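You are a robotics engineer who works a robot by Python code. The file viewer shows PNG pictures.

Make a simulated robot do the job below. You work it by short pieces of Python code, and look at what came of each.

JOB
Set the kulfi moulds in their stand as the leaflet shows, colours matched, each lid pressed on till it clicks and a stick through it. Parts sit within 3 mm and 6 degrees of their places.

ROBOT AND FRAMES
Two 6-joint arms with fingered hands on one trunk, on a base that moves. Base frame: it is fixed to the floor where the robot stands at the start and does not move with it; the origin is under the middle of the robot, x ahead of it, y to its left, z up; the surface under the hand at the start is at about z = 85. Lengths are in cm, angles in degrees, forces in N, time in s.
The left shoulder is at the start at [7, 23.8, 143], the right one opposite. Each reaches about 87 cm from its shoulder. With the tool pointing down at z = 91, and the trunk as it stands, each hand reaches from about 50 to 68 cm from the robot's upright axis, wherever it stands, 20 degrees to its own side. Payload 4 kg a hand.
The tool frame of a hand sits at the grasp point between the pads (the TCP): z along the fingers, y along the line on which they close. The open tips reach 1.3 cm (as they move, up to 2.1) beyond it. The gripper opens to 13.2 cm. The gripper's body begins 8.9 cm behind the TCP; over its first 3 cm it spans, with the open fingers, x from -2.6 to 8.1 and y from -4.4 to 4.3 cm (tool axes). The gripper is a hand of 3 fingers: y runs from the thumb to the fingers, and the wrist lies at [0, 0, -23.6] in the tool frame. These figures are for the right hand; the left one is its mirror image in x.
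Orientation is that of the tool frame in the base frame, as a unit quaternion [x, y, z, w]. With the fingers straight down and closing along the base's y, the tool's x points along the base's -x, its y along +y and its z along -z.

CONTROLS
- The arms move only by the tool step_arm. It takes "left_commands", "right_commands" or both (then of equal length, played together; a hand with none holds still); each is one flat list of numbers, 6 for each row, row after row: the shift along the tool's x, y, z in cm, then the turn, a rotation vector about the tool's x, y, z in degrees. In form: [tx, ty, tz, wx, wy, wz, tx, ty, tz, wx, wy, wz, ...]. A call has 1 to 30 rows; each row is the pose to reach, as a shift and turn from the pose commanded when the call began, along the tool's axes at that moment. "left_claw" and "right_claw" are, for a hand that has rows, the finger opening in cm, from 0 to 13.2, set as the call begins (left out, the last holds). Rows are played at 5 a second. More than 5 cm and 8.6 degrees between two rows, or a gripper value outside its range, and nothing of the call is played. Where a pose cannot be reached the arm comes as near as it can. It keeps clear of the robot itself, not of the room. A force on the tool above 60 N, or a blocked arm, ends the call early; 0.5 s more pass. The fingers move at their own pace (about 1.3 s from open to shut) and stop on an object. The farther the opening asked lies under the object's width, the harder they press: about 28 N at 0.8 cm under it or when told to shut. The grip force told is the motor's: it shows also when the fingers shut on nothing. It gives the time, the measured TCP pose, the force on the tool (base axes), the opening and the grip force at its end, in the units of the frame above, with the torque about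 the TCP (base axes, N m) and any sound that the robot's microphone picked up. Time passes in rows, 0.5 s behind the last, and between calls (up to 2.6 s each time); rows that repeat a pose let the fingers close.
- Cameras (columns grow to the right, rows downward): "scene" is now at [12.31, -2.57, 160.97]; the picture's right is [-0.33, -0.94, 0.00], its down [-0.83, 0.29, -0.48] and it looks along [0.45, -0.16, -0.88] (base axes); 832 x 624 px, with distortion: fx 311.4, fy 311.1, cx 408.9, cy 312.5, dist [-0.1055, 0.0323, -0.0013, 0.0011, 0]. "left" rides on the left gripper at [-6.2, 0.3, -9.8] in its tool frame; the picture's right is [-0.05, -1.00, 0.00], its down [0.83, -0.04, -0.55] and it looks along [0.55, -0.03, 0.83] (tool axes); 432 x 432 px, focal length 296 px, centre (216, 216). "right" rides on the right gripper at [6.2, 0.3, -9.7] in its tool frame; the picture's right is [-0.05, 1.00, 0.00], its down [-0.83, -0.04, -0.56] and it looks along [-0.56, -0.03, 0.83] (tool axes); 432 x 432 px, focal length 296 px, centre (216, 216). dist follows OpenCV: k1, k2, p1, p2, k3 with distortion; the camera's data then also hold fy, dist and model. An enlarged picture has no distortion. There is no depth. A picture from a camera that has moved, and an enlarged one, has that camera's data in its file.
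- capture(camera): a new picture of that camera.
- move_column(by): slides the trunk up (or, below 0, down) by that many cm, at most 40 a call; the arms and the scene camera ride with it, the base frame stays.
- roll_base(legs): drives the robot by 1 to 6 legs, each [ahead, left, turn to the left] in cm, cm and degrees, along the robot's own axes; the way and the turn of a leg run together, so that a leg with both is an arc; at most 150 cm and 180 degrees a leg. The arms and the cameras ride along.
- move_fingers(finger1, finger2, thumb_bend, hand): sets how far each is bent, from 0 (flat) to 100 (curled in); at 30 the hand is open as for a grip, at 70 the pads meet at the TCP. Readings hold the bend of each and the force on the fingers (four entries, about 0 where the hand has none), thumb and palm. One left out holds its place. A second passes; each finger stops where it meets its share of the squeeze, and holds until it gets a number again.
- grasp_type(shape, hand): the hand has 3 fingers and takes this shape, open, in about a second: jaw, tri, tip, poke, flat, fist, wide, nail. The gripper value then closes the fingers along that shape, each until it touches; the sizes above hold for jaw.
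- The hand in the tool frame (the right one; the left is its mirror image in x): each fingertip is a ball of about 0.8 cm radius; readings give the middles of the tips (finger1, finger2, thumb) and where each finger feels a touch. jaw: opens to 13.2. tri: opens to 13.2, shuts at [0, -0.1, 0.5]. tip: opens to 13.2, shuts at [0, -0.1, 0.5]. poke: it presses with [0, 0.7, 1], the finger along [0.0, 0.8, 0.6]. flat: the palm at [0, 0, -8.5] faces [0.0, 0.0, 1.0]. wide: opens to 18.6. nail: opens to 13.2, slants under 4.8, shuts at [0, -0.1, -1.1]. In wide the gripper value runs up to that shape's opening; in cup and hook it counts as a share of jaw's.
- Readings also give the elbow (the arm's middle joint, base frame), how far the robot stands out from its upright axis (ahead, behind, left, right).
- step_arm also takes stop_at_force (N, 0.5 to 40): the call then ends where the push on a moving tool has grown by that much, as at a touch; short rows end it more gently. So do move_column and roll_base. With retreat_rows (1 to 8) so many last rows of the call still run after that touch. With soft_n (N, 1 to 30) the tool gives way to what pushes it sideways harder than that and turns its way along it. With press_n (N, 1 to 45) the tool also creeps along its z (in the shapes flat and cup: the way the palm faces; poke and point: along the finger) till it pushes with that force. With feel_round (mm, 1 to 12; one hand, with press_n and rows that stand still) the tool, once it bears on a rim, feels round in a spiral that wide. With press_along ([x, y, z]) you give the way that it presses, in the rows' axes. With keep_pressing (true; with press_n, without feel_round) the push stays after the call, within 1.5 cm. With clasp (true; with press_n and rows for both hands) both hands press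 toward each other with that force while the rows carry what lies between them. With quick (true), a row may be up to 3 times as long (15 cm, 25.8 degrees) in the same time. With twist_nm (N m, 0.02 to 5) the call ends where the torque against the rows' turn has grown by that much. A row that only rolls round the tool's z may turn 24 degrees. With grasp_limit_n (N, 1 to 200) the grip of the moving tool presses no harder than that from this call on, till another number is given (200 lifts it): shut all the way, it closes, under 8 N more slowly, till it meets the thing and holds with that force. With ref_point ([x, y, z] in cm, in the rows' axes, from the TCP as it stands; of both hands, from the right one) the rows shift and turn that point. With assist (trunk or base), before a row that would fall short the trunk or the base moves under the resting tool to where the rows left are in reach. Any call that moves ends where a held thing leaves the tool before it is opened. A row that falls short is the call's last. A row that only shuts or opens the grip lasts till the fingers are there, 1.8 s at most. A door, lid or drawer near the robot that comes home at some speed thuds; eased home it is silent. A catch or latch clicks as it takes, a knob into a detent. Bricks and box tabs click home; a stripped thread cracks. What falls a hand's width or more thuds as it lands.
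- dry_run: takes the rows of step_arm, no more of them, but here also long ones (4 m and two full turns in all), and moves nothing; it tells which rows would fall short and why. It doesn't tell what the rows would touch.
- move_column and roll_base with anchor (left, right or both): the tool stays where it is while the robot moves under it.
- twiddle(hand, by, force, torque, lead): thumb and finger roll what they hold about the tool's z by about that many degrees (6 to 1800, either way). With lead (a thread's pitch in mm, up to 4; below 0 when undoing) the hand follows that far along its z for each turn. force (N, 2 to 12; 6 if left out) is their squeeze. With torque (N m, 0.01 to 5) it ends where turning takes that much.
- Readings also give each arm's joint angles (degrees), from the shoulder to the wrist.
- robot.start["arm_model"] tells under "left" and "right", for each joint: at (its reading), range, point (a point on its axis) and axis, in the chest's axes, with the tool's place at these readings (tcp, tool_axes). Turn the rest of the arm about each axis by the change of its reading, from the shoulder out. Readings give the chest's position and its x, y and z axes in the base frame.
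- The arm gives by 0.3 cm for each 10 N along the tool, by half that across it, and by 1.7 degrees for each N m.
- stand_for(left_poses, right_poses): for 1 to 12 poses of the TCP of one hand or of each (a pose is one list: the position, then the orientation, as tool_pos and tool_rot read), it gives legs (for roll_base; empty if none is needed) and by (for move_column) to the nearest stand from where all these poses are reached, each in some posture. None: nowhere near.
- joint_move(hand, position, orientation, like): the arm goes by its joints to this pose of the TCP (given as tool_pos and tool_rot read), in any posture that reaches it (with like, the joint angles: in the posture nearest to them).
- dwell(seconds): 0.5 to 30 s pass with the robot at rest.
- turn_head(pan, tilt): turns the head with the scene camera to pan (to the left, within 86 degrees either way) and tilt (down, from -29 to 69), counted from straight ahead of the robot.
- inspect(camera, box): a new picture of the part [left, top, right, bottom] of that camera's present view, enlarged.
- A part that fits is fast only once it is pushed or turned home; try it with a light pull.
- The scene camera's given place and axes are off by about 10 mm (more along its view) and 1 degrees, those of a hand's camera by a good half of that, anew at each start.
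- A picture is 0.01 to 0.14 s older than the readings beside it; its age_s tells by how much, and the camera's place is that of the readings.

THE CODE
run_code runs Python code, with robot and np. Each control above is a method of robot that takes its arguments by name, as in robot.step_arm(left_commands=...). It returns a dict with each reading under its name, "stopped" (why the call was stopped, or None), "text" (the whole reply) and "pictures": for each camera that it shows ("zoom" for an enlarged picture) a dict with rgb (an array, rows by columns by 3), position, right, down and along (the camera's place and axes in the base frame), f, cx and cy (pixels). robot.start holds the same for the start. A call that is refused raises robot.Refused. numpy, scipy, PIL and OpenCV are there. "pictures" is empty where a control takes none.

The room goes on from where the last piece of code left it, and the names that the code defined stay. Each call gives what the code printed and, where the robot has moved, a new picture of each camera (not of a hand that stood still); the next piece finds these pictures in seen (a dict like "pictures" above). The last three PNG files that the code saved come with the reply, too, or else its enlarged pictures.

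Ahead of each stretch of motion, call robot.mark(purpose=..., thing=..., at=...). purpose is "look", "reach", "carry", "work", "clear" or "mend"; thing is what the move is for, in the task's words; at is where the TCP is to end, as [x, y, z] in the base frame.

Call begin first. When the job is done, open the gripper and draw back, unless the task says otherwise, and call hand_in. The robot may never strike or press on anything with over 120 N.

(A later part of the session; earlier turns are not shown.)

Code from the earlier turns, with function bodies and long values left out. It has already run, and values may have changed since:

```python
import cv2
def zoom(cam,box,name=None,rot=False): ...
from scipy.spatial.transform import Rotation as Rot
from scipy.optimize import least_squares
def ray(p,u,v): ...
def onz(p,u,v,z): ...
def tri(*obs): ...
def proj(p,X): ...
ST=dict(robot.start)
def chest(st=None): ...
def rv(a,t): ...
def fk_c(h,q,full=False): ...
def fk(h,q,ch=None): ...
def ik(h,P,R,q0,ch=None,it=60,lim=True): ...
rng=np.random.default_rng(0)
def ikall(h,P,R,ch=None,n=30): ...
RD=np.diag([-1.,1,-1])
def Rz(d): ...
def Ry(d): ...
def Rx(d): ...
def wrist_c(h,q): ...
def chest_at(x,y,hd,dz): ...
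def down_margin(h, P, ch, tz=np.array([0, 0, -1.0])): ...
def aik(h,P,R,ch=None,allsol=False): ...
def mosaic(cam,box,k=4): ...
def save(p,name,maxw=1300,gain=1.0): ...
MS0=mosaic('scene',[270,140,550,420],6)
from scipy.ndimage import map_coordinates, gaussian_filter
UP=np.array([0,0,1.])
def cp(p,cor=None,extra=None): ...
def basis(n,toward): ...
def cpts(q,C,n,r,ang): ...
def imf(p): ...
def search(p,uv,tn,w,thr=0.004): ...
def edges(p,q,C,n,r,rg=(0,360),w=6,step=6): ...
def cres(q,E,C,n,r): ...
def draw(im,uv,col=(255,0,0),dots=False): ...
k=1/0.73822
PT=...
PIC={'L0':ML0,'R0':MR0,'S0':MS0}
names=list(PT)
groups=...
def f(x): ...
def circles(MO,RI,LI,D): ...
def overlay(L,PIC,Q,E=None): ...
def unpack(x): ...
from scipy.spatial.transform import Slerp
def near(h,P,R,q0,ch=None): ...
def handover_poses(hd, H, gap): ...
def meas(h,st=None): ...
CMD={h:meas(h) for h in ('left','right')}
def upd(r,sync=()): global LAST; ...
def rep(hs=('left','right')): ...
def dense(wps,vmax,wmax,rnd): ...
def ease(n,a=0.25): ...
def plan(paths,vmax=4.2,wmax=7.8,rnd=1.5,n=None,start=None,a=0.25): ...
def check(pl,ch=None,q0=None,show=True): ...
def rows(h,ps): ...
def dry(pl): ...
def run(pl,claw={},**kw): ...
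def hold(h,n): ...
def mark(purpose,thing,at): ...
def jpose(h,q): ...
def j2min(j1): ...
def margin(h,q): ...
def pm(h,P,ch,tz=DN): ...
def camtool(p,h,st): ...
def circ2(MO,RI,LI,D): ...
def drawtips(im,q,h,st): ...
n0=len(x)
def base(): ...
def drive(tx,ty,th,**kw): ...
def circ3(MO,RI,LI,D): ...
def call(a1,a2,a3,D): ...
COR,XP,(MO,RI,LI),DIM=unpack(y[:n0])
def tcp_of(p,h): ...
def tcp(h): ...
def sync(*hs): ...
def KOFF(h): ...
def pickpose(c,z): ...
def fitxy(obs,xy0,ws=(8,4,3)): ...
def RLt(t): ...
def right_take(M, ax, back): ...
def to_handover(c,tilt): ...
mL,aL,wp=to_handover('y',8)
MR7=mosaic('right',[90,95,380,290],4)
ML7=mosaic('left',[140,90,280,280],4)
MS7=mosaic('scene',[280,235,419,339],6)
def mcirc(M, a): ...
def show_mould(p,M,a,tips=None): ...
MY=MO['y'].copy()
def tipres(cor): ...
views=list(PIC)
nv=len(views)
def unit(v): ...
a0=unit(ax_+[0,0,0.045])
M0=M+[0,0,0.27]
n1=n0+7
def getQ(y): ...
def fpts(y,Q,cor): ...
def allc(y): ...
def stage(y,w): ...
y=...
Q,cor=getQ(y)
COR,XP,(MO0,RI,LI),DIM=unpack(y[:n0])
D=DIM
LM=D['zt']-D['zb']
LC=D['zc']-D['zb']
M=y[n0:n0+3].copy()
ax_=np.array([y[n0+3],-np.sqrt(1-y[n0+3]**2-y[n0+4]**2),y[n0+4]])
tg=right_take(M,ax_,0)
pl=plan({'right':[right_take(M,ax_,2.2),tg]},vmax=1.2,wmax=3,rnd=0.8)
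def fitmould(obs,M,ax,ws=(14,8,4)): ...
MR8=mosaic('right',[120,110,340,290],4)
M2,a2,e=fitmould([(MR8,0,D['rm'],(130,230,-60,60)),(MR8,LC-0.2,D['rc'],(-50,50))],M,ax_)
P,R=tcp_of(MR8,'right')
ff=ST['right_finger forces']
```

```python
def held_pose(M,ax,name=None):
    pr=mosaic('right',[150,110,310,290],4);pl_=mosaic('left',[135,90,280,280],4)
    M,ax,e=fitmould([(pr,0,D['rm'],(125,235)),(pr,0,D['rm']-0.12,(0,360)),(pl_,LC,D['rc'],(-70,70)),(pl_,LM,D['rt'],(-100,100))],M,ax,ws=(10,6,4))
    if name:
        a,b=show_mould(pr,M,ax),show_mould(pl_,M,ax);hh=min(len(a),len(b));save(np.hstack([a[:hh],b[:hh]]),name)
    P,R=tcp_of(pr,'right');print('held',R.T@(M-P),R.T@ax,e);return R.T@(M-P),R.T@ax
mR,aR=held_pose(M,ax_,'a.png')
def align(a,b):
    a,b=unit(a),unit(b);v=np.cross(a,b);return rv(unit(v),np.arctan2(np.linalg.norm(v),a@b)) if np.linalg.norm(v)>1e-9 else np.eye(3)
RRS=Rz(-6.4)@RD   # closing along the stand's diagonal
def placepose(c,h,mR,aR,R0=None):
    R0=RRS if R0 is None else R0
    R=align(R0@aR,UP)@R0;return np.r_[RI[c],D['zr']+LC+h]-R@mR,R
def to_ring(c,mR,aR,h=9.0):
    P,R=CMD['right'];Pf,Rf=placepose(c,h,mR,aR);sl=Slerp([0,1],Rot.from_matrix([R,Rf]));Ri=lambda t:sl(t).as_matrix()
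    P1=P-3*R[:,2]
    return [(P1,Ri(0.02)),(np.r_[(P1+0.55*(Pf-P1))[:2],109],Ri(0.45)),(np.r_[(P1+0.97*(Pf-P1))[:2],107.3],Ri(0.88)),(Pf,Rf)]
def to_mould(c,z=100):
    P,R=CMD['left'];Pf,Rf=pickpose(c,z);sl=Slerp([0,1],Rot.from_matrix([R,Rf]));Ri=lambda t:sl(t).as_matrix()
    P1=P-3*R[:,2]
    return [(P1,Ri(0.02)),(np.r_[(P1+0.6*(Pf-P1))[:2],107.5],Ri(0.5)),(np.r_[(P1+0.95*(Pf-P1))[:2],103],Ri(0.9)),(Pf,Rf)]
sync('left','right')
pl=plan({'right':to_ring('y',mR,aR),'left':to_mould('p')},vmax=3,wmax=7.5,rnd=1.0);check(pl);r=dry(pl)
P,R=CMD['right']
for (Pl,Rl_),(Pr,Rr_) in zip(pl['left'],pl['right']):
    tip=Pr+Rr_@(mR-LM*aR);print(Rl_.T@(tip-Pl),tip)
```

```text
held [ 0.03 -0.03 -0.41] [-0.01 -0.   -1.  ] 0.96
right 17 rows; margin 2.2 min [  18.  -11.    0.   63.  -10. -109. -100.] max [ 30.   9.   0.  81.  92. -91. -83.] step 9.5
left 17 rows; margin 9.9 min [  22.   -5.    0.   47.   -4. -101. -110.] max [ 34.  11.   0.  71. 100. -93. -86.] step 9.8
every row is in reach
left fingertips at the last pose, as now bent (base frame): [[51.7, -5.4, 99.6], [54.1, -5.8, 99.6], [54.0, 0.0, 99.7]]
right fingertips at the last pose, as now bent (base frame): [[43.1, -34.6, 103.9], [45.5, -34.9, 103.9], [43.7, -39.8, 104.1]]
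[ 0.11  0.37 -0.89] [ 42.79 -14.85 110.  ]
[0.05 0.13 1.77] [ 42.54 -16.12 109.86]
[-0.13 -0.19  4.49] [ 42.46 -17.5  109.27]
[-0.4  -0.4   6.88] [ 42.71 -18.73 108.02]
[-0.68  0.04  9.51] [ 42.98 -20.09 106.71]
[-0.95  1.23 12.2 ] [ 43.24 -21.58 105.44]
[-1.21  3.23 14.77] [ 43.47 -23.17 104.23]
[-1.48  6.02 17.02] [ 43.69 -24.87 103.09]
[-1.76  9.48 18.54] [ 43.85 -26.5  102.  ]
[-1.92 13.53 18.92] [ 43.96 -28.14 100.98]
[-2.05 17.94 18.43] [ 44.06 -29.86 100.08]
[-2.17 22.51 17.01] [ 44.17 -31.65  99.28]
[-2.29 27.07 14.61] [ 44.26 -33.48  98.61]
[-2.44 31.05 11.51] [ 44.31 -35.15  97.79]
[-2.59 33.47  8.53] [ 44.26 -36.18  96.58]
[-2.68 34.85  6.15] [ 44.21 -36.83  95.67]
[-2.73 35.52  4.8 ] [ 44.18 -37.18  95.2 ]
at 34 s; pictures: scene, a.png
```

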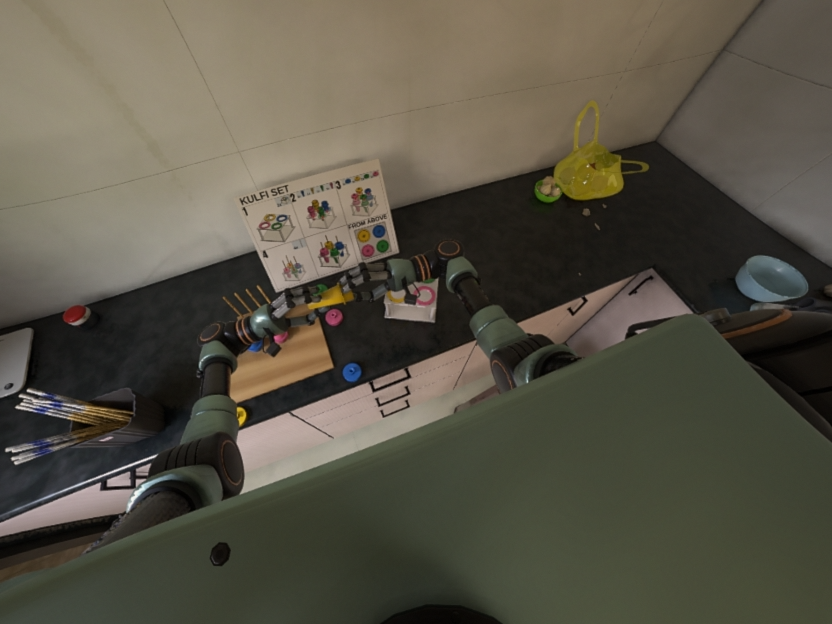

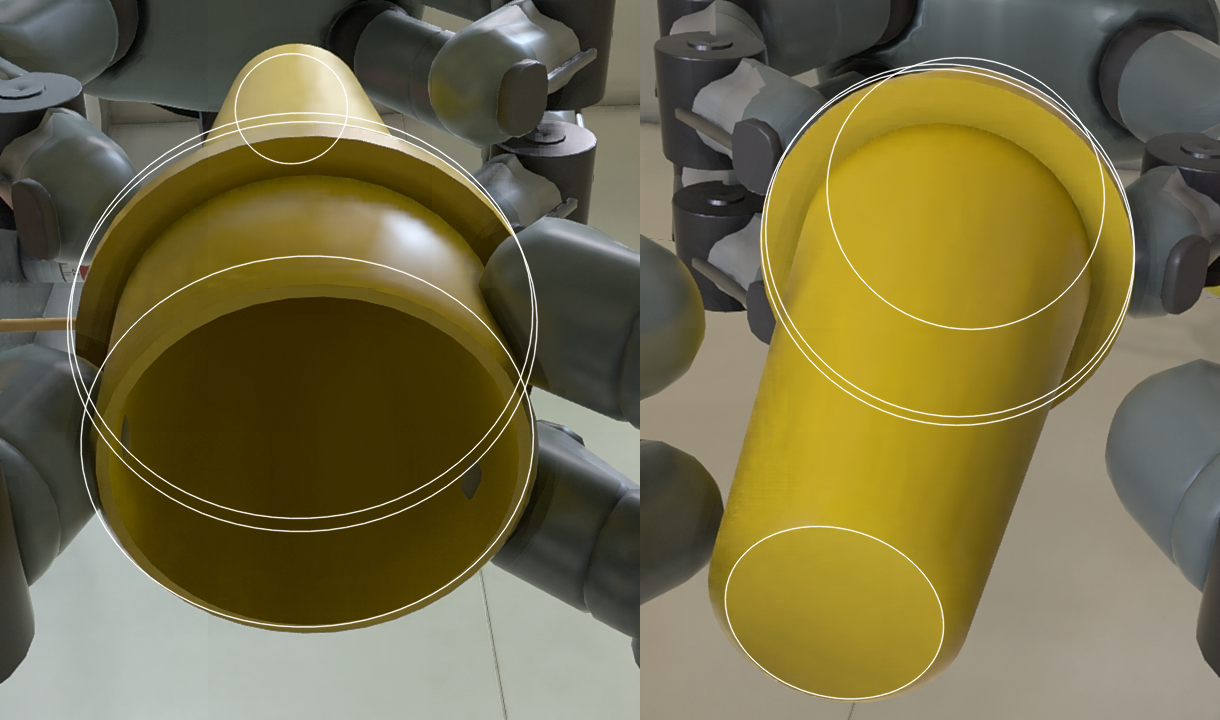

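```python
def ellfit(E):
    (cx,cy),(a,b),ang=cv2.fitEllipse(E.astype(np.float32));return cx,cy,a/2,b/2,ang
def trace_ell(p,cx,cy,a,b,ang=0,ws=(10,5,3),rg=(0,360)):
    """image-space ellipse tracing; returns edge points"""
    for w in ws:
        t=np.radians(np.concatenate([np.arange(rg[i],rg[i+1],4) for i in range(0,len(rg),2)]));c,s=np.cos(np.radians(ang)),np.sin(np.radians(ang));Rm=np.array([[c,-s],[s,c]])
        uv=np.c_[a*np.cos(t),b*np.sin(t)]@Rm.T+[cx,cy];tn=np.c_[-a*np.sin(t),b*np.cos(t)]@Rm.T;tn/=np.linalg.norm(tn,axis=1)[:,None]
        E=search(p,uv,tn,w,thr=0.003);keep=np.ones(len(E),bool)
        for it in range(4):
            cx,cy,a,b,ang=ellfit(E[keep]);c,s=np.cos(np.radians(ang)),np.sin(np.radians(ang));Z=(E-[cx,cy])@np.array([[c,-s],[s,c]])
            d=np.abs(np.hypot(Z[:,0]/a,Z[:,1]/b)-1)*np.sqrt(a*b);keep=d<max(0.8,2*np.median(d))
    return E[keep],(cx,cy,a,b,ang)
E7,e7=trace_ell(MR7,579,321,156,144,0,ws=(5,3));E8,e8=trace_ell(MR8,434,462,203,161,0,ws=(6,3));print(e7,e8,len(E7),len(E8))
i7=np.clip(255*(MR7['rgb']/255.)**0.55,0,255).astype(np.uint8);i8=np.clip(255*(MR8['rgb']/255.)**0.55,0,255).astype(np.uint8)
draw(i7,E7,(255,0,0),True);draw(i8,E8,(255,0,0),True)
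save(cv2.resize(i7[30:500,350:800],None,fx=2,fy=2,interpolation=cv2.INTER_CUBIC),'a.png');save(cv2.resize(i8[100:660,170:700],None,fx=2,fy=2,interpolation=cv2.INTER_CUBIC),'b.png')
for p,E in ((MR7,E7),(MR8,E8)):
    q=cp(p)
    for r_ in (1.85,1.9,1.95):
        s=least_squares(lambda z:cres(q,E,z,ax_,r_),M);print(r_,s.x,s.x-M,np.abs(s.fun).mean())
```

```text
(577.134521484375, 320.63330078125, 143.3758544921875, 158.51939392089844, 75.48553466796875) (433.2347717285156, 462.290771484375, 161.03912353515625, 201.5994873046875, 87.80915832519531) 90 89
1.85 [ 40.8  -23.89 110.33] [-0.12 -0.24 -0.01] 0.31013543428197327
1.9 [ 41.03 -23.59 110.34] [0.11 0.07 0.  ] 0.3101354308360132
1.95 [ 41.26 -23.28 110.35] [0.33 0.37 0.01] 0.31013543031220825
1.85 [ 41.09 -23.73 110.37] [ 0.17 -0.07  0.04] 1.2195652415090812
1.9 [ 41.31 -23.53 110.37] [0.39 0.13 0.03] 1.2195652395551604
1.95 [ 41.54 -23.33 110.37] [0.61 0.33 0.03] 1.2195652383750692
at 34 s; pictures: a.png, b.png
```

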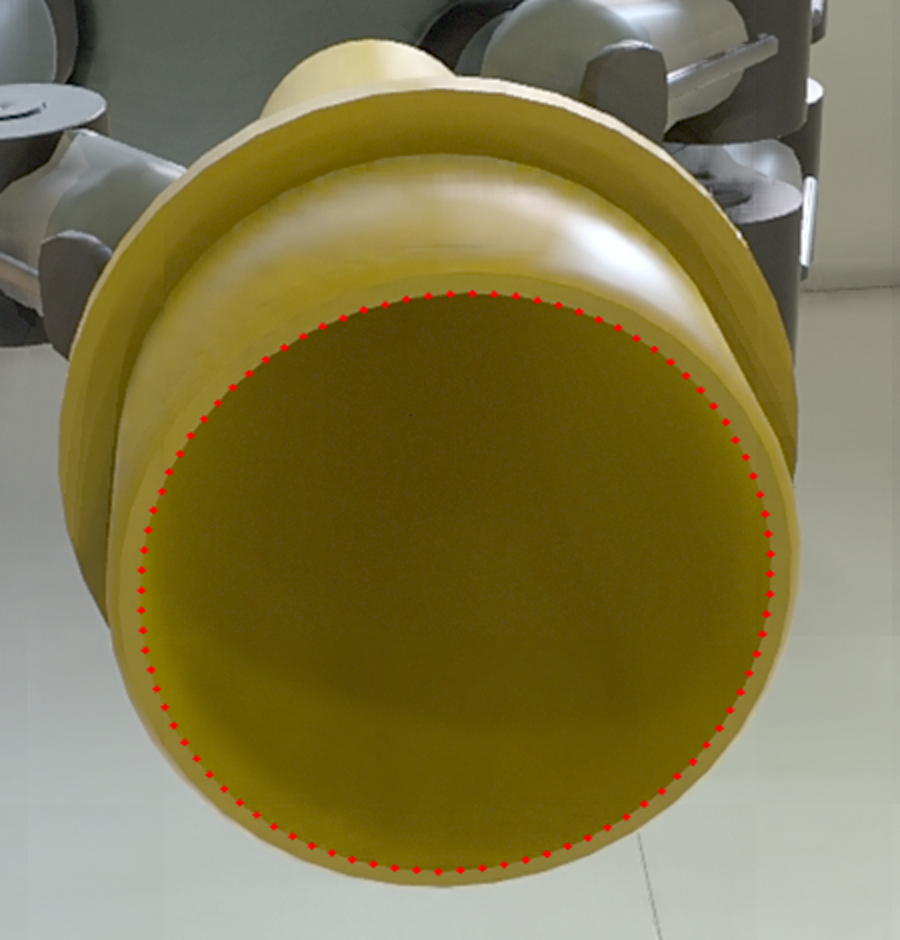

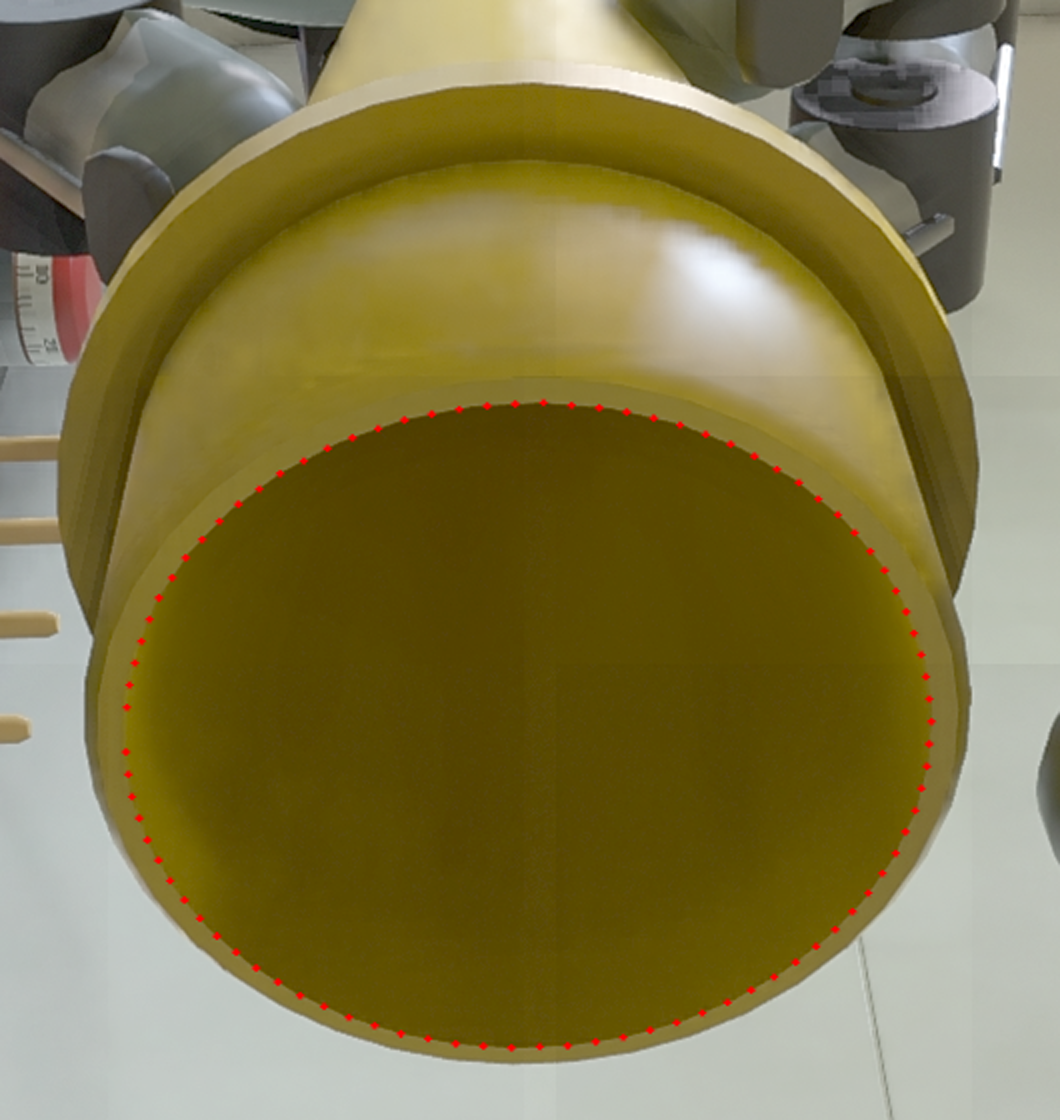

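```python
PIC['R8']=MR8
for n in ('R7','R8'):print(n,*camtool(PIC[n],'right',PIC[n]['st']),PIC[n]['position'],PIC[n]['st']['right_tool_pos'],PIC[n]['st']['right_joint angles'],PIC[n]['st']['chest position'],PIC[n]['f'],PIC[n]['cx'],PIC[n]['cy'])
qs=cp(MS0)
STK=np.array([onz(qs,u*k,v*k,101.5) for u,v in ((214,598),(270,590),(325,581),(380,573))]);print(STK)
for n,obs in (('R7',[(340,359),(332,395),(322,436),(311,481)]),('R8',[None,None,(194,412),(180,465)])):
    q=cp(PIC[n]);print(n,[np.round(proj(q,S)[0]-o,1) for S,o in zip(STK,obs) if o])
for p,E in ((MR7,E7),(MR8,E8)):
    q=cp(p);u,v=basis(ax_,UP)
    s=least_squares(lambda z:cres(q,E,z[:3],unit(ax_+z[3]*u+z[4]*v),1.93),np.r_[M,0,0]);print(s.x[:3],np.degrees(s.x[3:]),np.abs(s.fun).mean())
for i in range(3):
    r=robot.capture(camera='right');print(r['pictures']['right']['position'],r['text'][:200])
```

```text
R7 [ 6.38  0.24 -9.85] [-25.8  -27.19  90.02] [ 32.18 -35.55 110.19] [40.33, -27.1, 109.92] [20.3, 7.3, 0.0, 56.5, 96.1, -94.2, -102.8] [-8.09, -10.74, 148.75] 1184.7 504.0 484.00000000000006
R8 [ 6.21  0.29 -9.77] [-25.89 -27.1   90.02] [ 32.73 -31.51 110.87] [40.86, -23.28, 110.31] [17.7, 3.1, 0.0, 63.0, 91.2, -90.2, -99.8] [-8.09, -10.7, 148.75] 1184.7 384.0 424.0
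[[ 62.47   3.77 101.5 ]
 [ 61.91   0.81 101.5 ]
 [ 61.44  -2.15 101.5 ]
 [ 60.9   -5.11 101.5 ]]
R7 [array([-2.8,  1.9]), array([-3.8,  1.7]), array([-3.5,  1.9]), array([-3.6,  1.7])]
R8 [array([-7.1,  1.6]), array([-8.5,  0.9])]
[ 41.15 -23.44 110.35] [ 0.03 -0.68] 0.15759563216184597
[ 41.38 -23.48 110.37] [-0.66 -1.52] 0.2127614814769861
[ 32.77 -31.53 110.88] taken
[ 32.77 -31.53 110.88] taken
[ 32.77 -31.53 110.88] taken
at 34 s; pictures: none, as the robot has not moved
```

```python
RIN=1.92
def dark_ell(p,uv0,r0):
    """find the inner rim edge (bright rim -> dark inside) round a rough centre, by radial search + ransac"""
    F=imf(p).sum(2);t=np.radians(np.arange(0,360,3));rr=np.arange(0.62*r0,1.3*r0,0.5)
    X=uv0[0]+np.outer(np.cos(t),rr);Y=uv0[1]+np.outer(np.sin(t),rr)*0.85
    pr=map_coordinates(F,[Y,X],order=1,mode='nearest');g=pr[:,4:]-pr[:,:-4];thr=0.35*g.max(1,keepdims=True)
    pts=[]
    for i in range(len(t)):
        pk=[j for j in range(1,g.shape[1]-1) if g[i,j]>=g[i,j-1] and g[i,j]>g[i,j+1] and g[i,j]>max(0.03,0.15*g[i].max())]
        if pk:pts.append((X[i,pk[0]+2],Y[i,pk[0]+2]))
    E=np.array(pts);best=(0,None)
    for it in range(400):
        S=E[rng.choice(len(E),6,replace=False)];cx,cy,a,b,ang=ellfit(S)
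        if not(0.6*r0<a<1.3*r0 and 0.6*r0<b<1.3*r0):continue
        c,s=np.cos(np.radians(ang)),np.sin(np.radians(ang));Z=(E-[cx,cy])@np.array([[c,-s],[s,c]]);d=np.abs(np.hypot(Z[:,0]/a,Z[:,1]/b)-1)*np.sqrt(a*b)
        if (d<1.5).sum()>best[0]:best=((d<1.5).sum(),d<1.5)
    return trace_ell(p,*ellfit(E[best[1]]),ws=(3,2))
def rim_pose(p,M,ax,r=RIN):
    q=cp(p);uv=proj(q,M)[0];r0=r*q['f']/((M-q['position'])@q['along']);E,el=dark_ell(p,uv,r0);u,v=basis(ax,np.array([.3,.5,.8]))
    s=least_squares(lambda z:cres(q,E,z[:3],unit(ax+z[3]*u+z[4]*v),r),np.r_[M,0,0]);return s.x[:3],unit(ax+s.x[3]*u+s.x[4]*v),round(float(np.abs(s.fun).mean()),2),len(E)
pr=mosaic('right',[150,110,310,290],4);pl_=mosaic('left',[135,90,280,280],4)
Mh,ah,e,n_=rim_pose(pr,M,ax_);P,R=tcp_of(pr,'right');print(Mh,ah,e,n_,R.T@(Mh-P),R.T@ah)
M3,a3,e=fitmould([(pl_,LC,D['rc'],(-70,70)),(pl_,LM,D['rt'],(-100,100))],Mh,ah,ws=(14,8,4));print(M3,a3,e,R.T@(M3-P),R.T@a3)
a,b=show_mould(pr,Mh,ah,'right'),show_mould(pl_,Mh,ah);hh=min(len(a),len(b));save(np.hstack([a[:hh],b[:hh]]),'a.png')
```

```text
[ 41.25 -23.63 110.38] [-0.19 -0.98  0.03] 0.19 85 [-0.23  0.02 -0.3 ] [-0.02 -0.   -1.  ]
[ 41.09 -23.7  110.33] [-0.19 -0.98  0.03] 0.21 [-0.09 -0.03 -0.4 ] [-0.02 -0.   -1.  ]
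at 34 s; pictures: a.png
```

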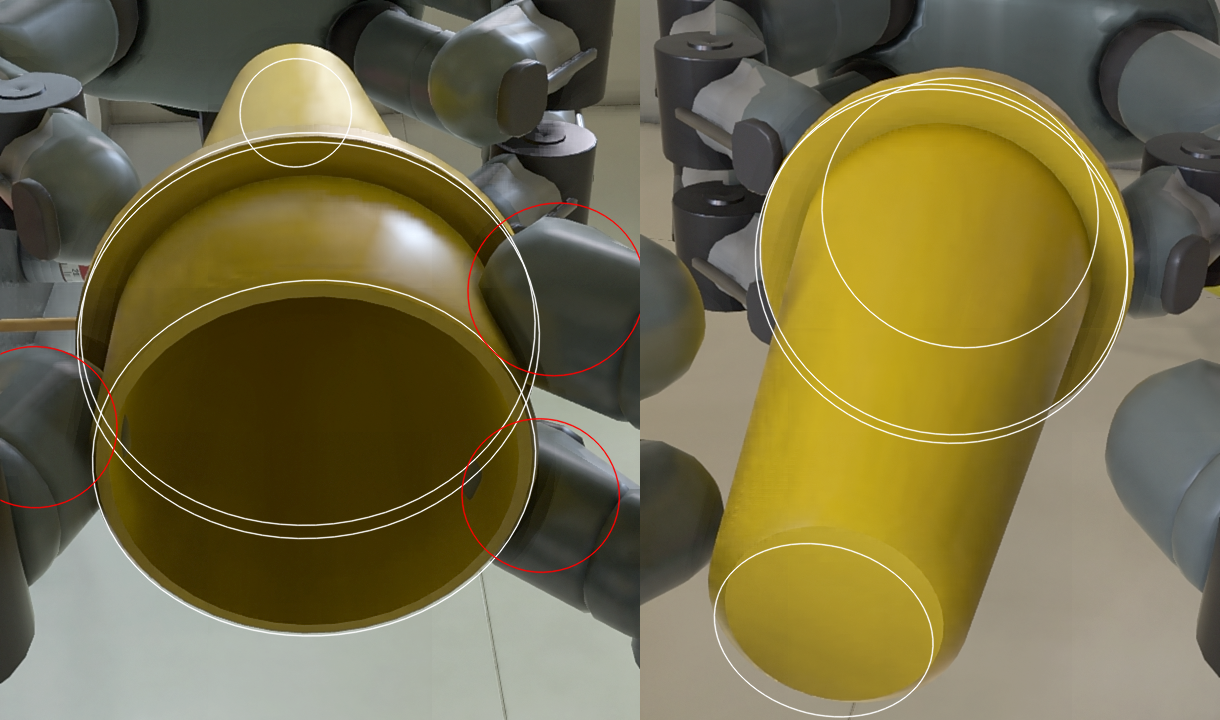

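```python
mR=R.T@((Mh+M3)/2-P);aR=unit(R.T@(ah+a3));RIN=1.9
sync('left','right')
pl=plan({'right':to_ring('y',mR,aR),'left':to_mould('p')},vmax=3,wmax=7.5,rnd=1.0);ok=check(pl);r=dry(pl)
if ok and 'would fall short' not in r['text']:
    mark('carry','yellow mould',pl['right'][-1][0]);run(pl);rep()
```

```text
right 17 rows; margin 1.7 min [  18.  -11.    0.   63.  -10. -109. -100.] max [ 29.   9.   0.  82.  92. -91. -83.] step 9.6
left 17 rows; margin 9.9 min [  22.   -5.    0.   47.   -4. -101. -110.] max [ 34.  11.   0.  71. 100. -93. -86.] step 9.8
every row is in reach
left fingertips at the last pose, as now bent (base frame): [[51.7, -5.4, 99.6], [54.1, -5.8, 99.6], [54.0, 0.0, 99.7]]
right fingertips at the last pose, as now bent (base frame): [[42.9, -34.6, 104.0], [45.3, -34.9, 104.0], [43.5, -39.8, 104.1]]
t 37.7 stopped: None | base [-8.56, -10.89, -11.0] chest z 148.85
  left [ 53.48  -2.88 100.14] dP [-0.15 -0.05  0.14] dR [-0.09  0.24 -0.25] F [-0.8, -0.9, 0.1] T [0.0, 0.02, 0.01] gap 4.02 grip 0.1 ff [0.0, 0.1, 0.0, 0.1, 0.0, 0.0] q [ 34.  -5.   0.  61.  -4. -95. -88.]
  right [ 43.83 -37.19 104.49] dP [-0.2  -0.03 -0.11] dR [ 0.15  0.57 -0.14] F [-0.2, -0.3, 0.6] T [0.0, -0.05, -0.02] gap 3.32 grip 10.3 ff [4.8, 4.6, 0.0, 0.0, 9.0, 0.1] q [  29.  -11.    0.   77.  -10. -105.  -92.]
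  >> left joints allow a turn about the tool's z of: [80.0, -260.0] | right joints allow a turn about the tool's z of: [260.0, -80.0]
at 38 s; pictures: scene, right, left
```

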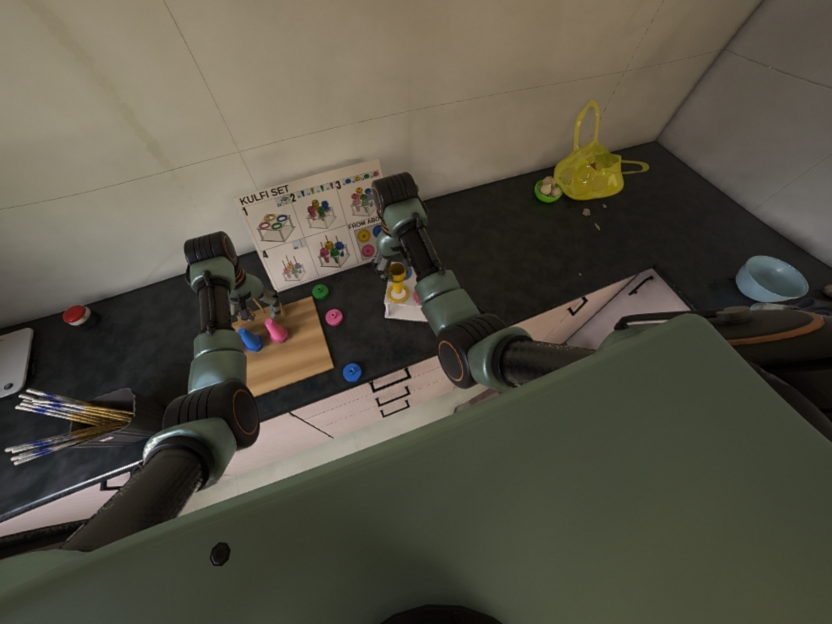

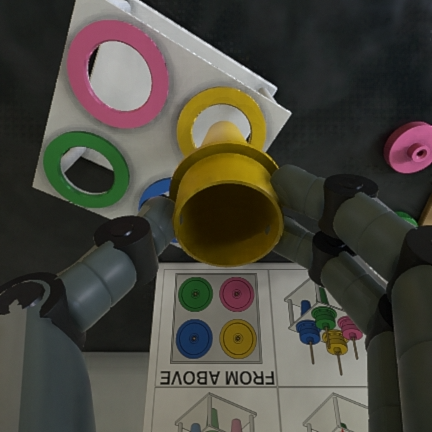

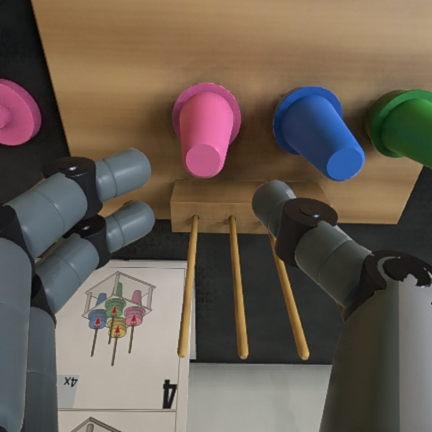

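```python
MR9=mosaic('right',[35,10,300,290],4);ML9=mosaic('left',[160,70,432,200],4);MS9=mosaic('scene',[350,235,460,330],6);PIC.update(R9=MR9,L9=ML9,S9=MS9)
P,R=tcp_of(MR9,'right');Mh,ah,e,n_=rim_pose(MR9,P+R@mR,R@aR);print('held',Mh,ah,e,R.T@(Mh-P),R.T@ah)
def ringxy(p,c,rg=(100,260),rgi=(-70,70)):return fitxy([(p,D['zr'],D['ro'],rg),(p,D['zr'],D['ri'],rgi)],RI[c],ws=(10,5,3))
for c in 'pg':print(c,ringxy(MR9,c),RI[c])
print('y',ringxy(MR9,'y',(80,110,250,280),(-100,100)),RI['y'])
def mouldxy(p,c):return fitxy([(p,D['zt'],D['rt'],(-100,100)),(p,D['zc'],D['rc'],(-100,100))],MO[c],ws=(14,7,3))
for c in 'pb':print(c,mouldxy(ML9,c),MO[c])
im=show_mould(MR9,Mh,ah);q=cp(MR9)
for c in 'pgy':
    for r_ in (D['ro'],D['ri']):draw(im,proj(q,cpts(q,np.r_[RI[c],D['zr']],UP,r_,np.arange(0,361,5))),(255,255,255))
save(im,'a.png');save(show_mould(MS9,Mh,ah),'b.png')
```

```text
held [ 44.25 -37.19 104.77] [ 0.01 -0.    1.  ] 0.15 [-0.2   0.02 -0.28] [-0.02 -0.   -1.  ]
p (array([ 39.76, -43.04]), 0.98) [ 39.58 -42.93]
g (array([ 45.51, -47.68]), 1.02) [ 45.34 -47.54]
y (array([ 44.34, -37.31]), 0.66) [ 44.18 -37.18]
p (array([53.72, -2.98]), 0.34) [53.6  -2.98]
b (array([54.98,  4.35]), 0.15) [54.86  4.29]
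at 38 s; pictures: a.png, b.png
```

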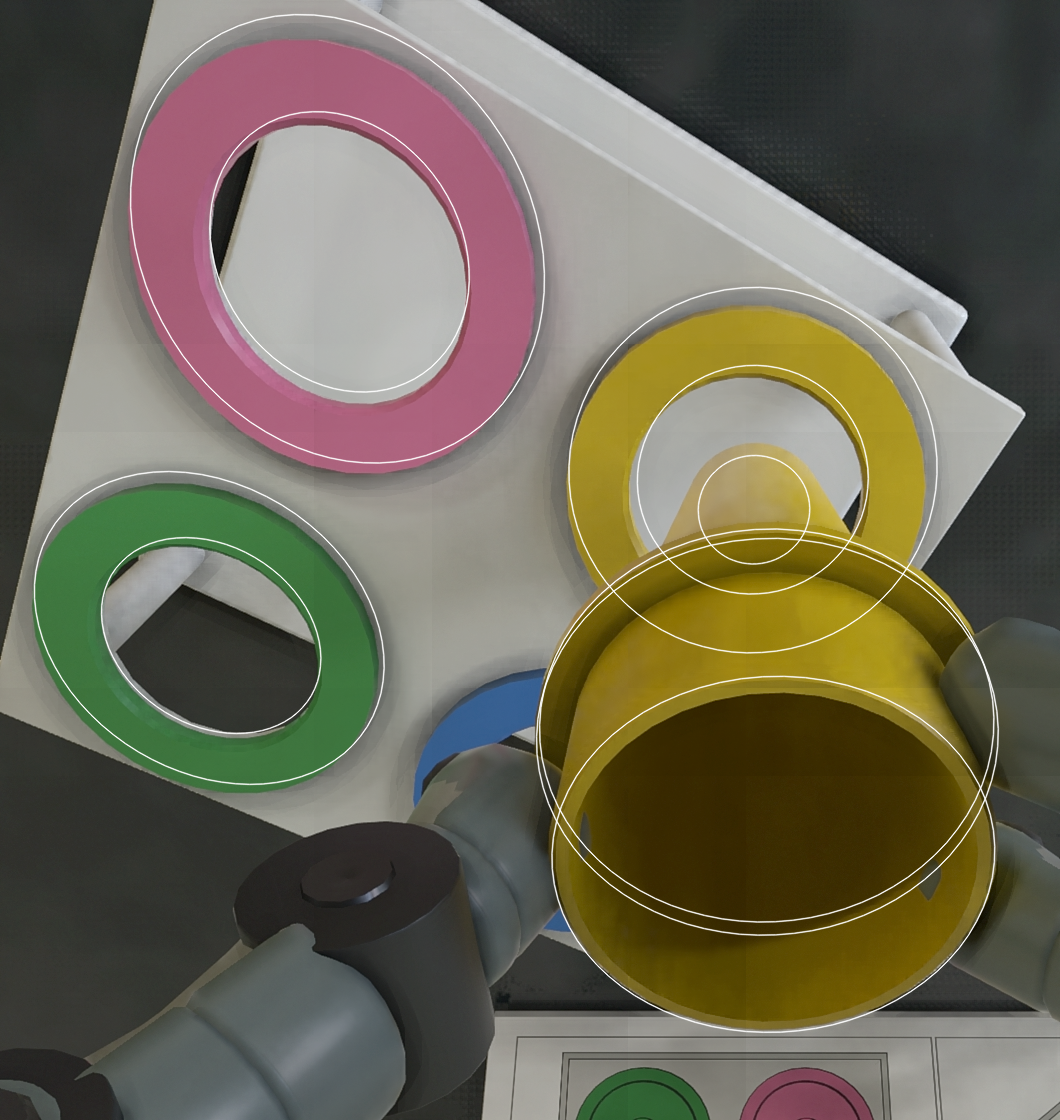

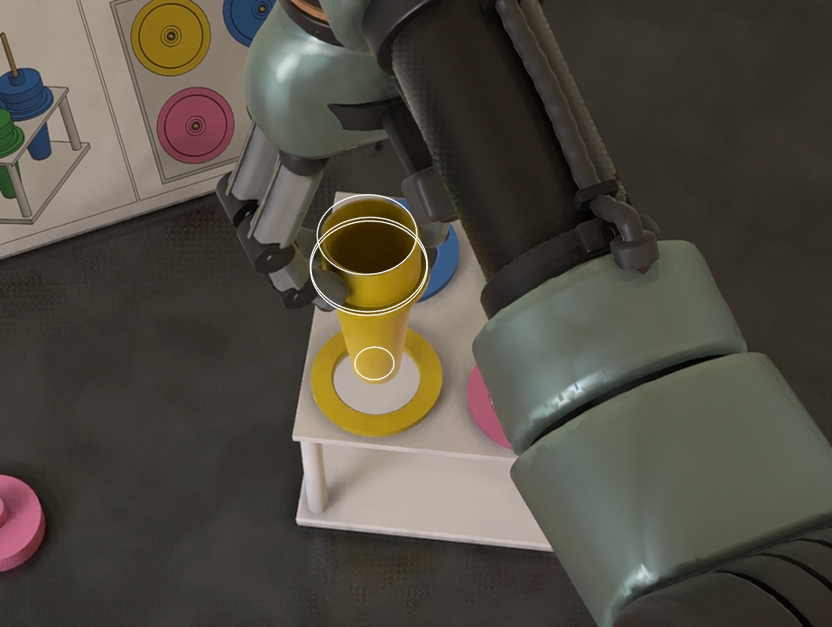

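```python
def pad(ps,n):return ps+[ps[-1]]*(n-len(ps))
def descend(h,Pf,Rf,fast=0.5,slow=0.12,last=0.7,align_by=0.45):
    """straight down; sideways error and lean are taken out in the first part"""
    P,R=CMD[h];Hh=P[2]-Pf[2];zs=[];z=Hh
    while z>1e-6:
        z=max(0,z-(slow if z<=last+1e-6 else min(fast,max(slow,(z-last)*0.6+slow))));zs.append(z)
    sl=Slerp([0,1],Rot.from_matrix([R,Rf]));out=[]
    for z in zs:
        t=min(1,(1-z/Hh)/align_by);t=t*t*(3-2*t);out.append((np.r_[(P+(Pf-P)*t)[:2],Pf[2]+z],sl(t).as_matrix()))
    return out
def insert_and_reach(c,ringc,mR,aR,nxt=None,over=0.3):
    R=align(RRS@aR,UP)@RRS;Pf=np.r_[ringc,D['zr']+LC-over]-R@mR
    pl={'right':descend('right',Pf,R,fast=0.5)}
    if nxt:pl['left']=pad(descend('left',*pickpose(nxt,93.2),fast=0.5,slow=0.3,last=0),len(pl['right']))
    return pl
sync('left','right');MO['p']=np.array([53.72,-2.98])
mR,aR=R.T@(Mh-P),R.T@ah
pl=insert_and_reach('y',[44.40,-37.31],mR,aR,'p',over=0.45);print(len(pl['right']));ok=check(pl);r=dry(pl)
if ok and 'would fall short' not in r['text']:
    mark('carry','yellow mould',pl['right'][-1][0]);run(pl,stop_at_force=3);rep();print(tcp('right')[0],pl['right'][-1][0])
```

```text
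24
right 24 rows; margin 1.8 min [  28.  -11.    0.   61.  -10. -104.  -92.] max [ 29.  -9.   0.  76.  -8. -88. -90.] step 1.0
left 24 rows; margin 9.9 min [ 34.  -5.   0.  43.  -4. -94. -88.] max [ 37.  -4.   0.  60.  -4. -80. -87.] step 1.5
every row is in reach
left fingertips at the last pose, as now bent (base frame): [[51.9, -5.3, 92.6], [54.2, -5.8, 92.6], [54.1, 0.0, 92.7]]
right fingertips at the last pose, as now bent (base frame): [[43.1, -34.8, 94.7], [45.4, -35.2, 94.8], [43.7, -40.0, 94.9]]
t 42.6 stopped: stopped in row 22 (right hand): the force on the tool changed by as much as was asked; the commanded pose now lies on the row's line, as far along as the tool got | base [-8.56, -10.88, -11.0] chest z 148.85
  left [53.55 -2.83 93.13] dP [0. 0. 0.] dR [0. 0. 0.] F [-0.2, -0.7, -0.2] T [0.0, -0.01, 0.05] gap 4.02 grip 0.0 ff [0.0, 0.0, 0.0, 0.0, 0.0, 0.0] q [ 36.  -4.   0.  44.  -3. -81. -87.]
  right [ 44.1  -37.3   95.71] dP [0. 0. 0.] dR [0. 0. 0.] F [1.1, 0.4, 0.9] T [0.0, 0.01, -0.02] gap 3.31 grip 10.3 ff [5.0, 4.9, 0.0, 0.0, 9.0, 0.0] q [ 27.  -9.   0.  63.  -8. -89. -90.]
  >> left joints allow a turn about the tool's z of: [80.0, -260.0] | right joints allow a turn about the tool's z of: [260.0, -80.0] | stopped in row 22 (right hand): the force on the tool changed by as much as was asked; the commanded pose now lies on the row's line, as far along as the tool got
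[ 44.16 -37.29  95.58] [ 44.2  -37.31  95.22]
at 43 s; pictures: scene, right, left
```

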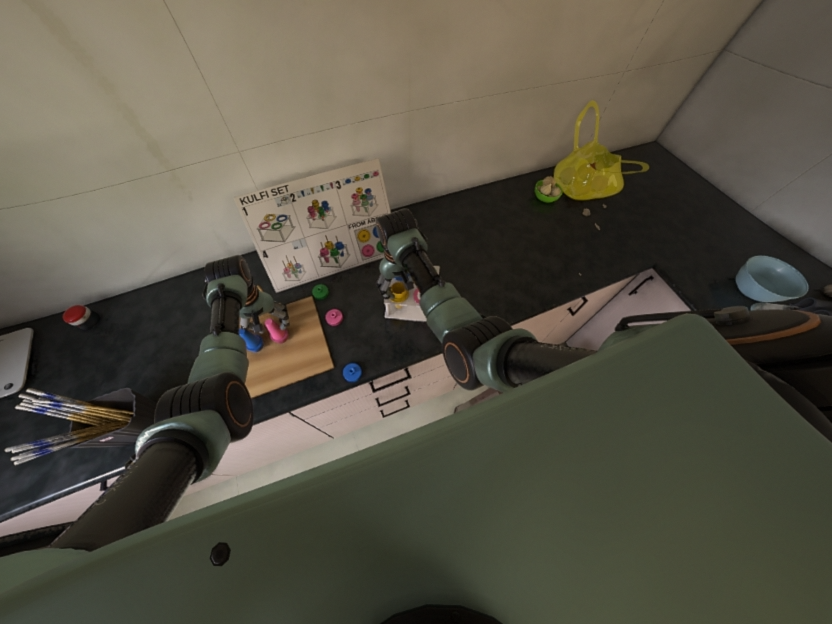

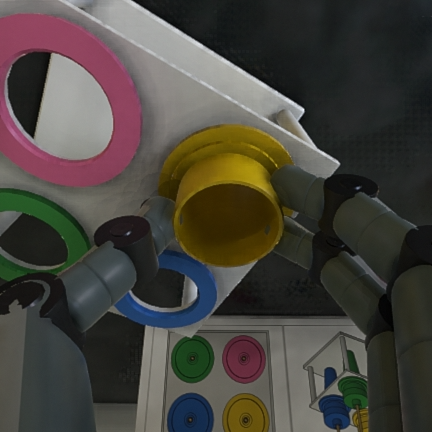

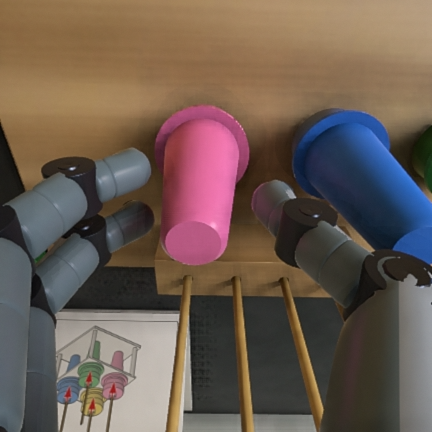

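```python
MR10=mosaic('right',[0,0,350,345],4);ML10=mosaic('left',[140,90,290,280],4);PIC.update(R10=MR10,L10=ML10)
save(MR10,'a.png',1400,1.3)
xy,e=mouldxy(ML10,'p');P,R=tcp_of(ML10,'left');print(xy,e,R.T@(np.r_[xy,P[2]-0.5]-P))
P,R=tcp_of(MR10,'right');Mh,ah,e,n_=rim_pose(MR10,P+R@mR,R@aR);print('held',Mh,ah,e,R.T@(Mh-P),R.T@ah)
```

```text
[53.6  -2.98] 0.9 [0.04 0.2  0.5 ]
held [ 44.37 -37.29  95.87] [-0.  0.  1.] 0.19 [-0.21  0.01 -0.28] [-0.02 -0.   -1.  ]
at 43 s; pictures: a.png
```

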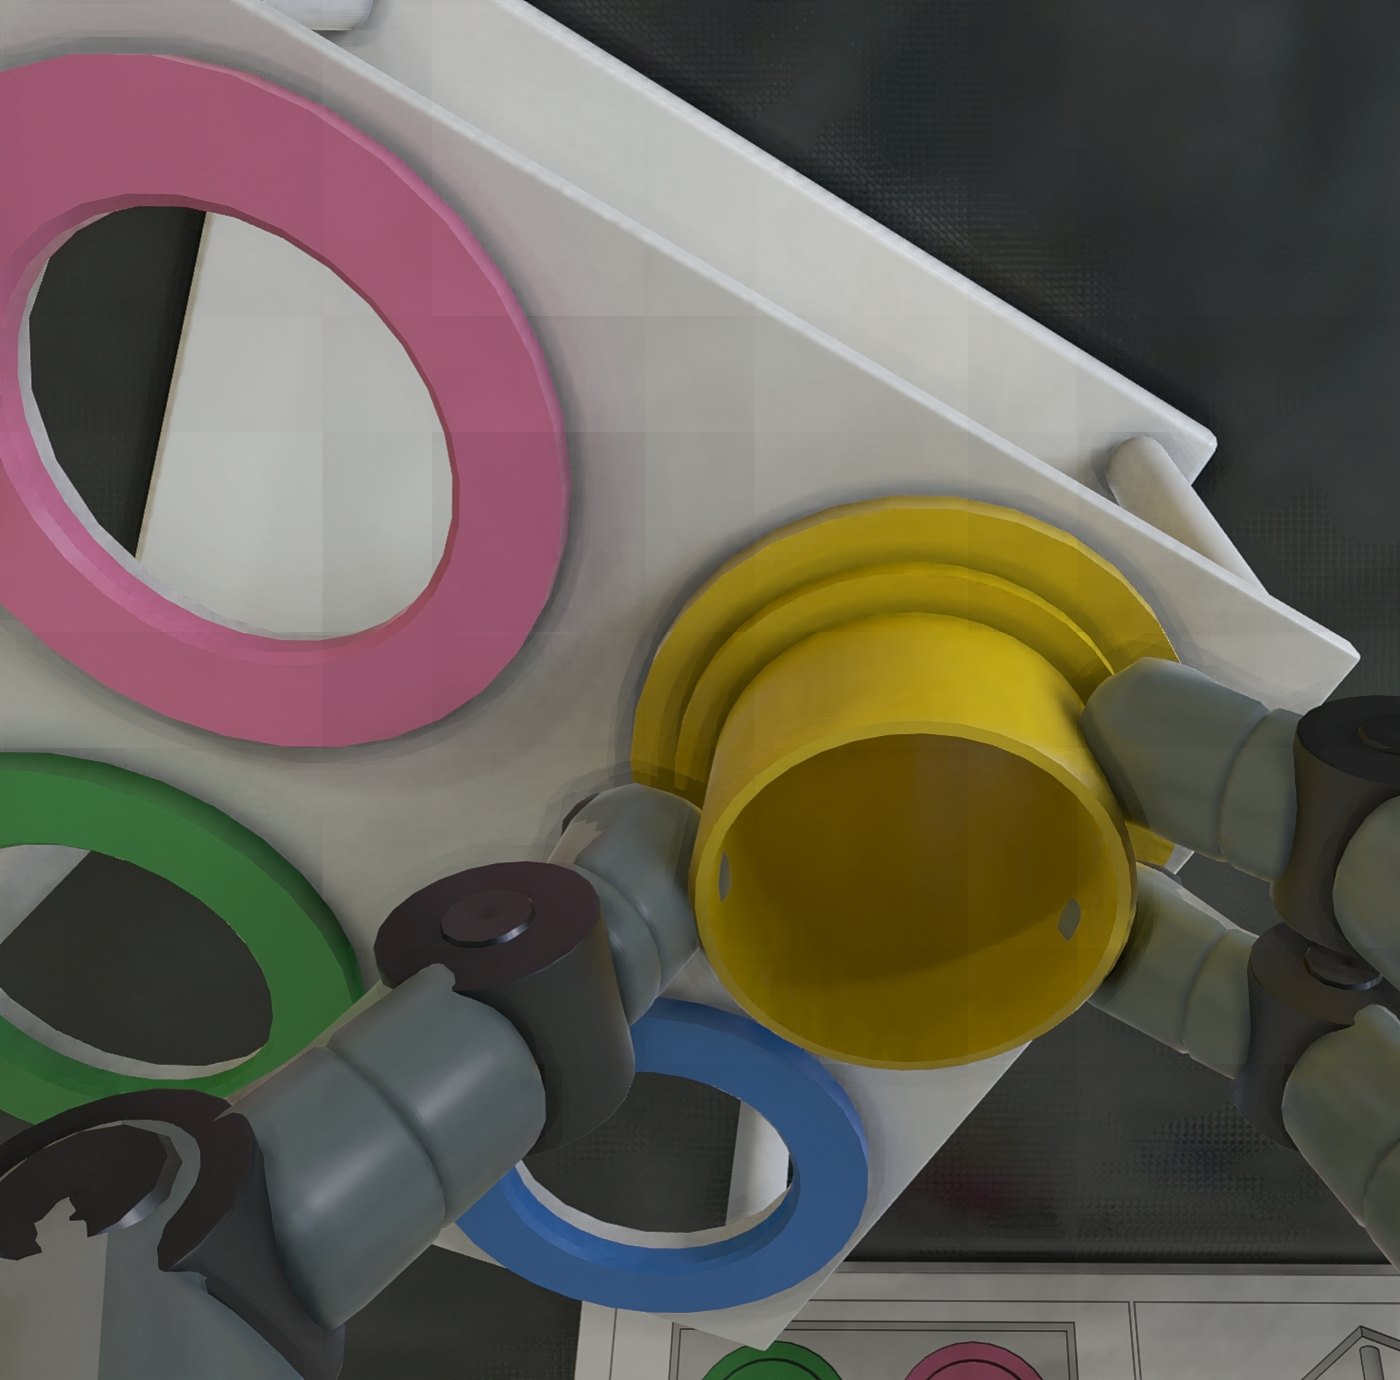

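```python
sync('left','right');MO['p']=xy
mark('clear','yellow mould',CMD['right'][0])
run({**hold('left',1),**hold('right',1)},{'left':0,'right':5.4});rep();print(ST['left_fingertips'])
MR11=mosaic('right',[150,110,310,290],4);P,R=tcp_of(MR11,'right');Ms,as_,e,n_=rim_pose(MR11,Mh,ah);print('seated',Ms,as_,e)
```

```text
t 43.9 stopped: None | base [-8.57, -10.89, -11.0] chest z 148.85
  left [53.52 -2.7  93.09] dP [-0.07  0.07 -0.06] dR [-0.06  0.06  0.  ] F [0.3, -0.7, 0.3] T [0.0, 0.02, 0.0] gap 2.19 grip 5.6 ff [3.3, 1.8, 0.1, 0.1, 5.1, 0.0] q [ 37.  -4.   0.  44.  -3. -81. -87.]
  right [ 43.94 -37.34  95.66] dP [-0.22 -0.05  0.08] dR [-0.13  0.18 -0.09] F [-0.6, 0.2, -0.2] T [0.01, 0.0, 0.02] gap 5.31 grip 0.0 ff [0.1, 0.1, 0.0, 0.0, 0.1, 0.0] q [ 27.  -9.   0.  63.  -9. -89. -90.]
  >> left joints allow a turn about the tool's z of: [80.0, -260.0] | right joints allow a turn about the tool's z of: [260.0, -80.0]
[[-1.18, 1.87, 0.44], [1.26, 1.86, 0.5], [-0.1, -1.93, 0.33]]
seated [ 44.38 -37.35  95.96] [-0.  0.  1.] 0.16
at 44 s; pictures: scene, right, left, 271_zoom.png, 272_zoom.png, 273_zoom.png
```

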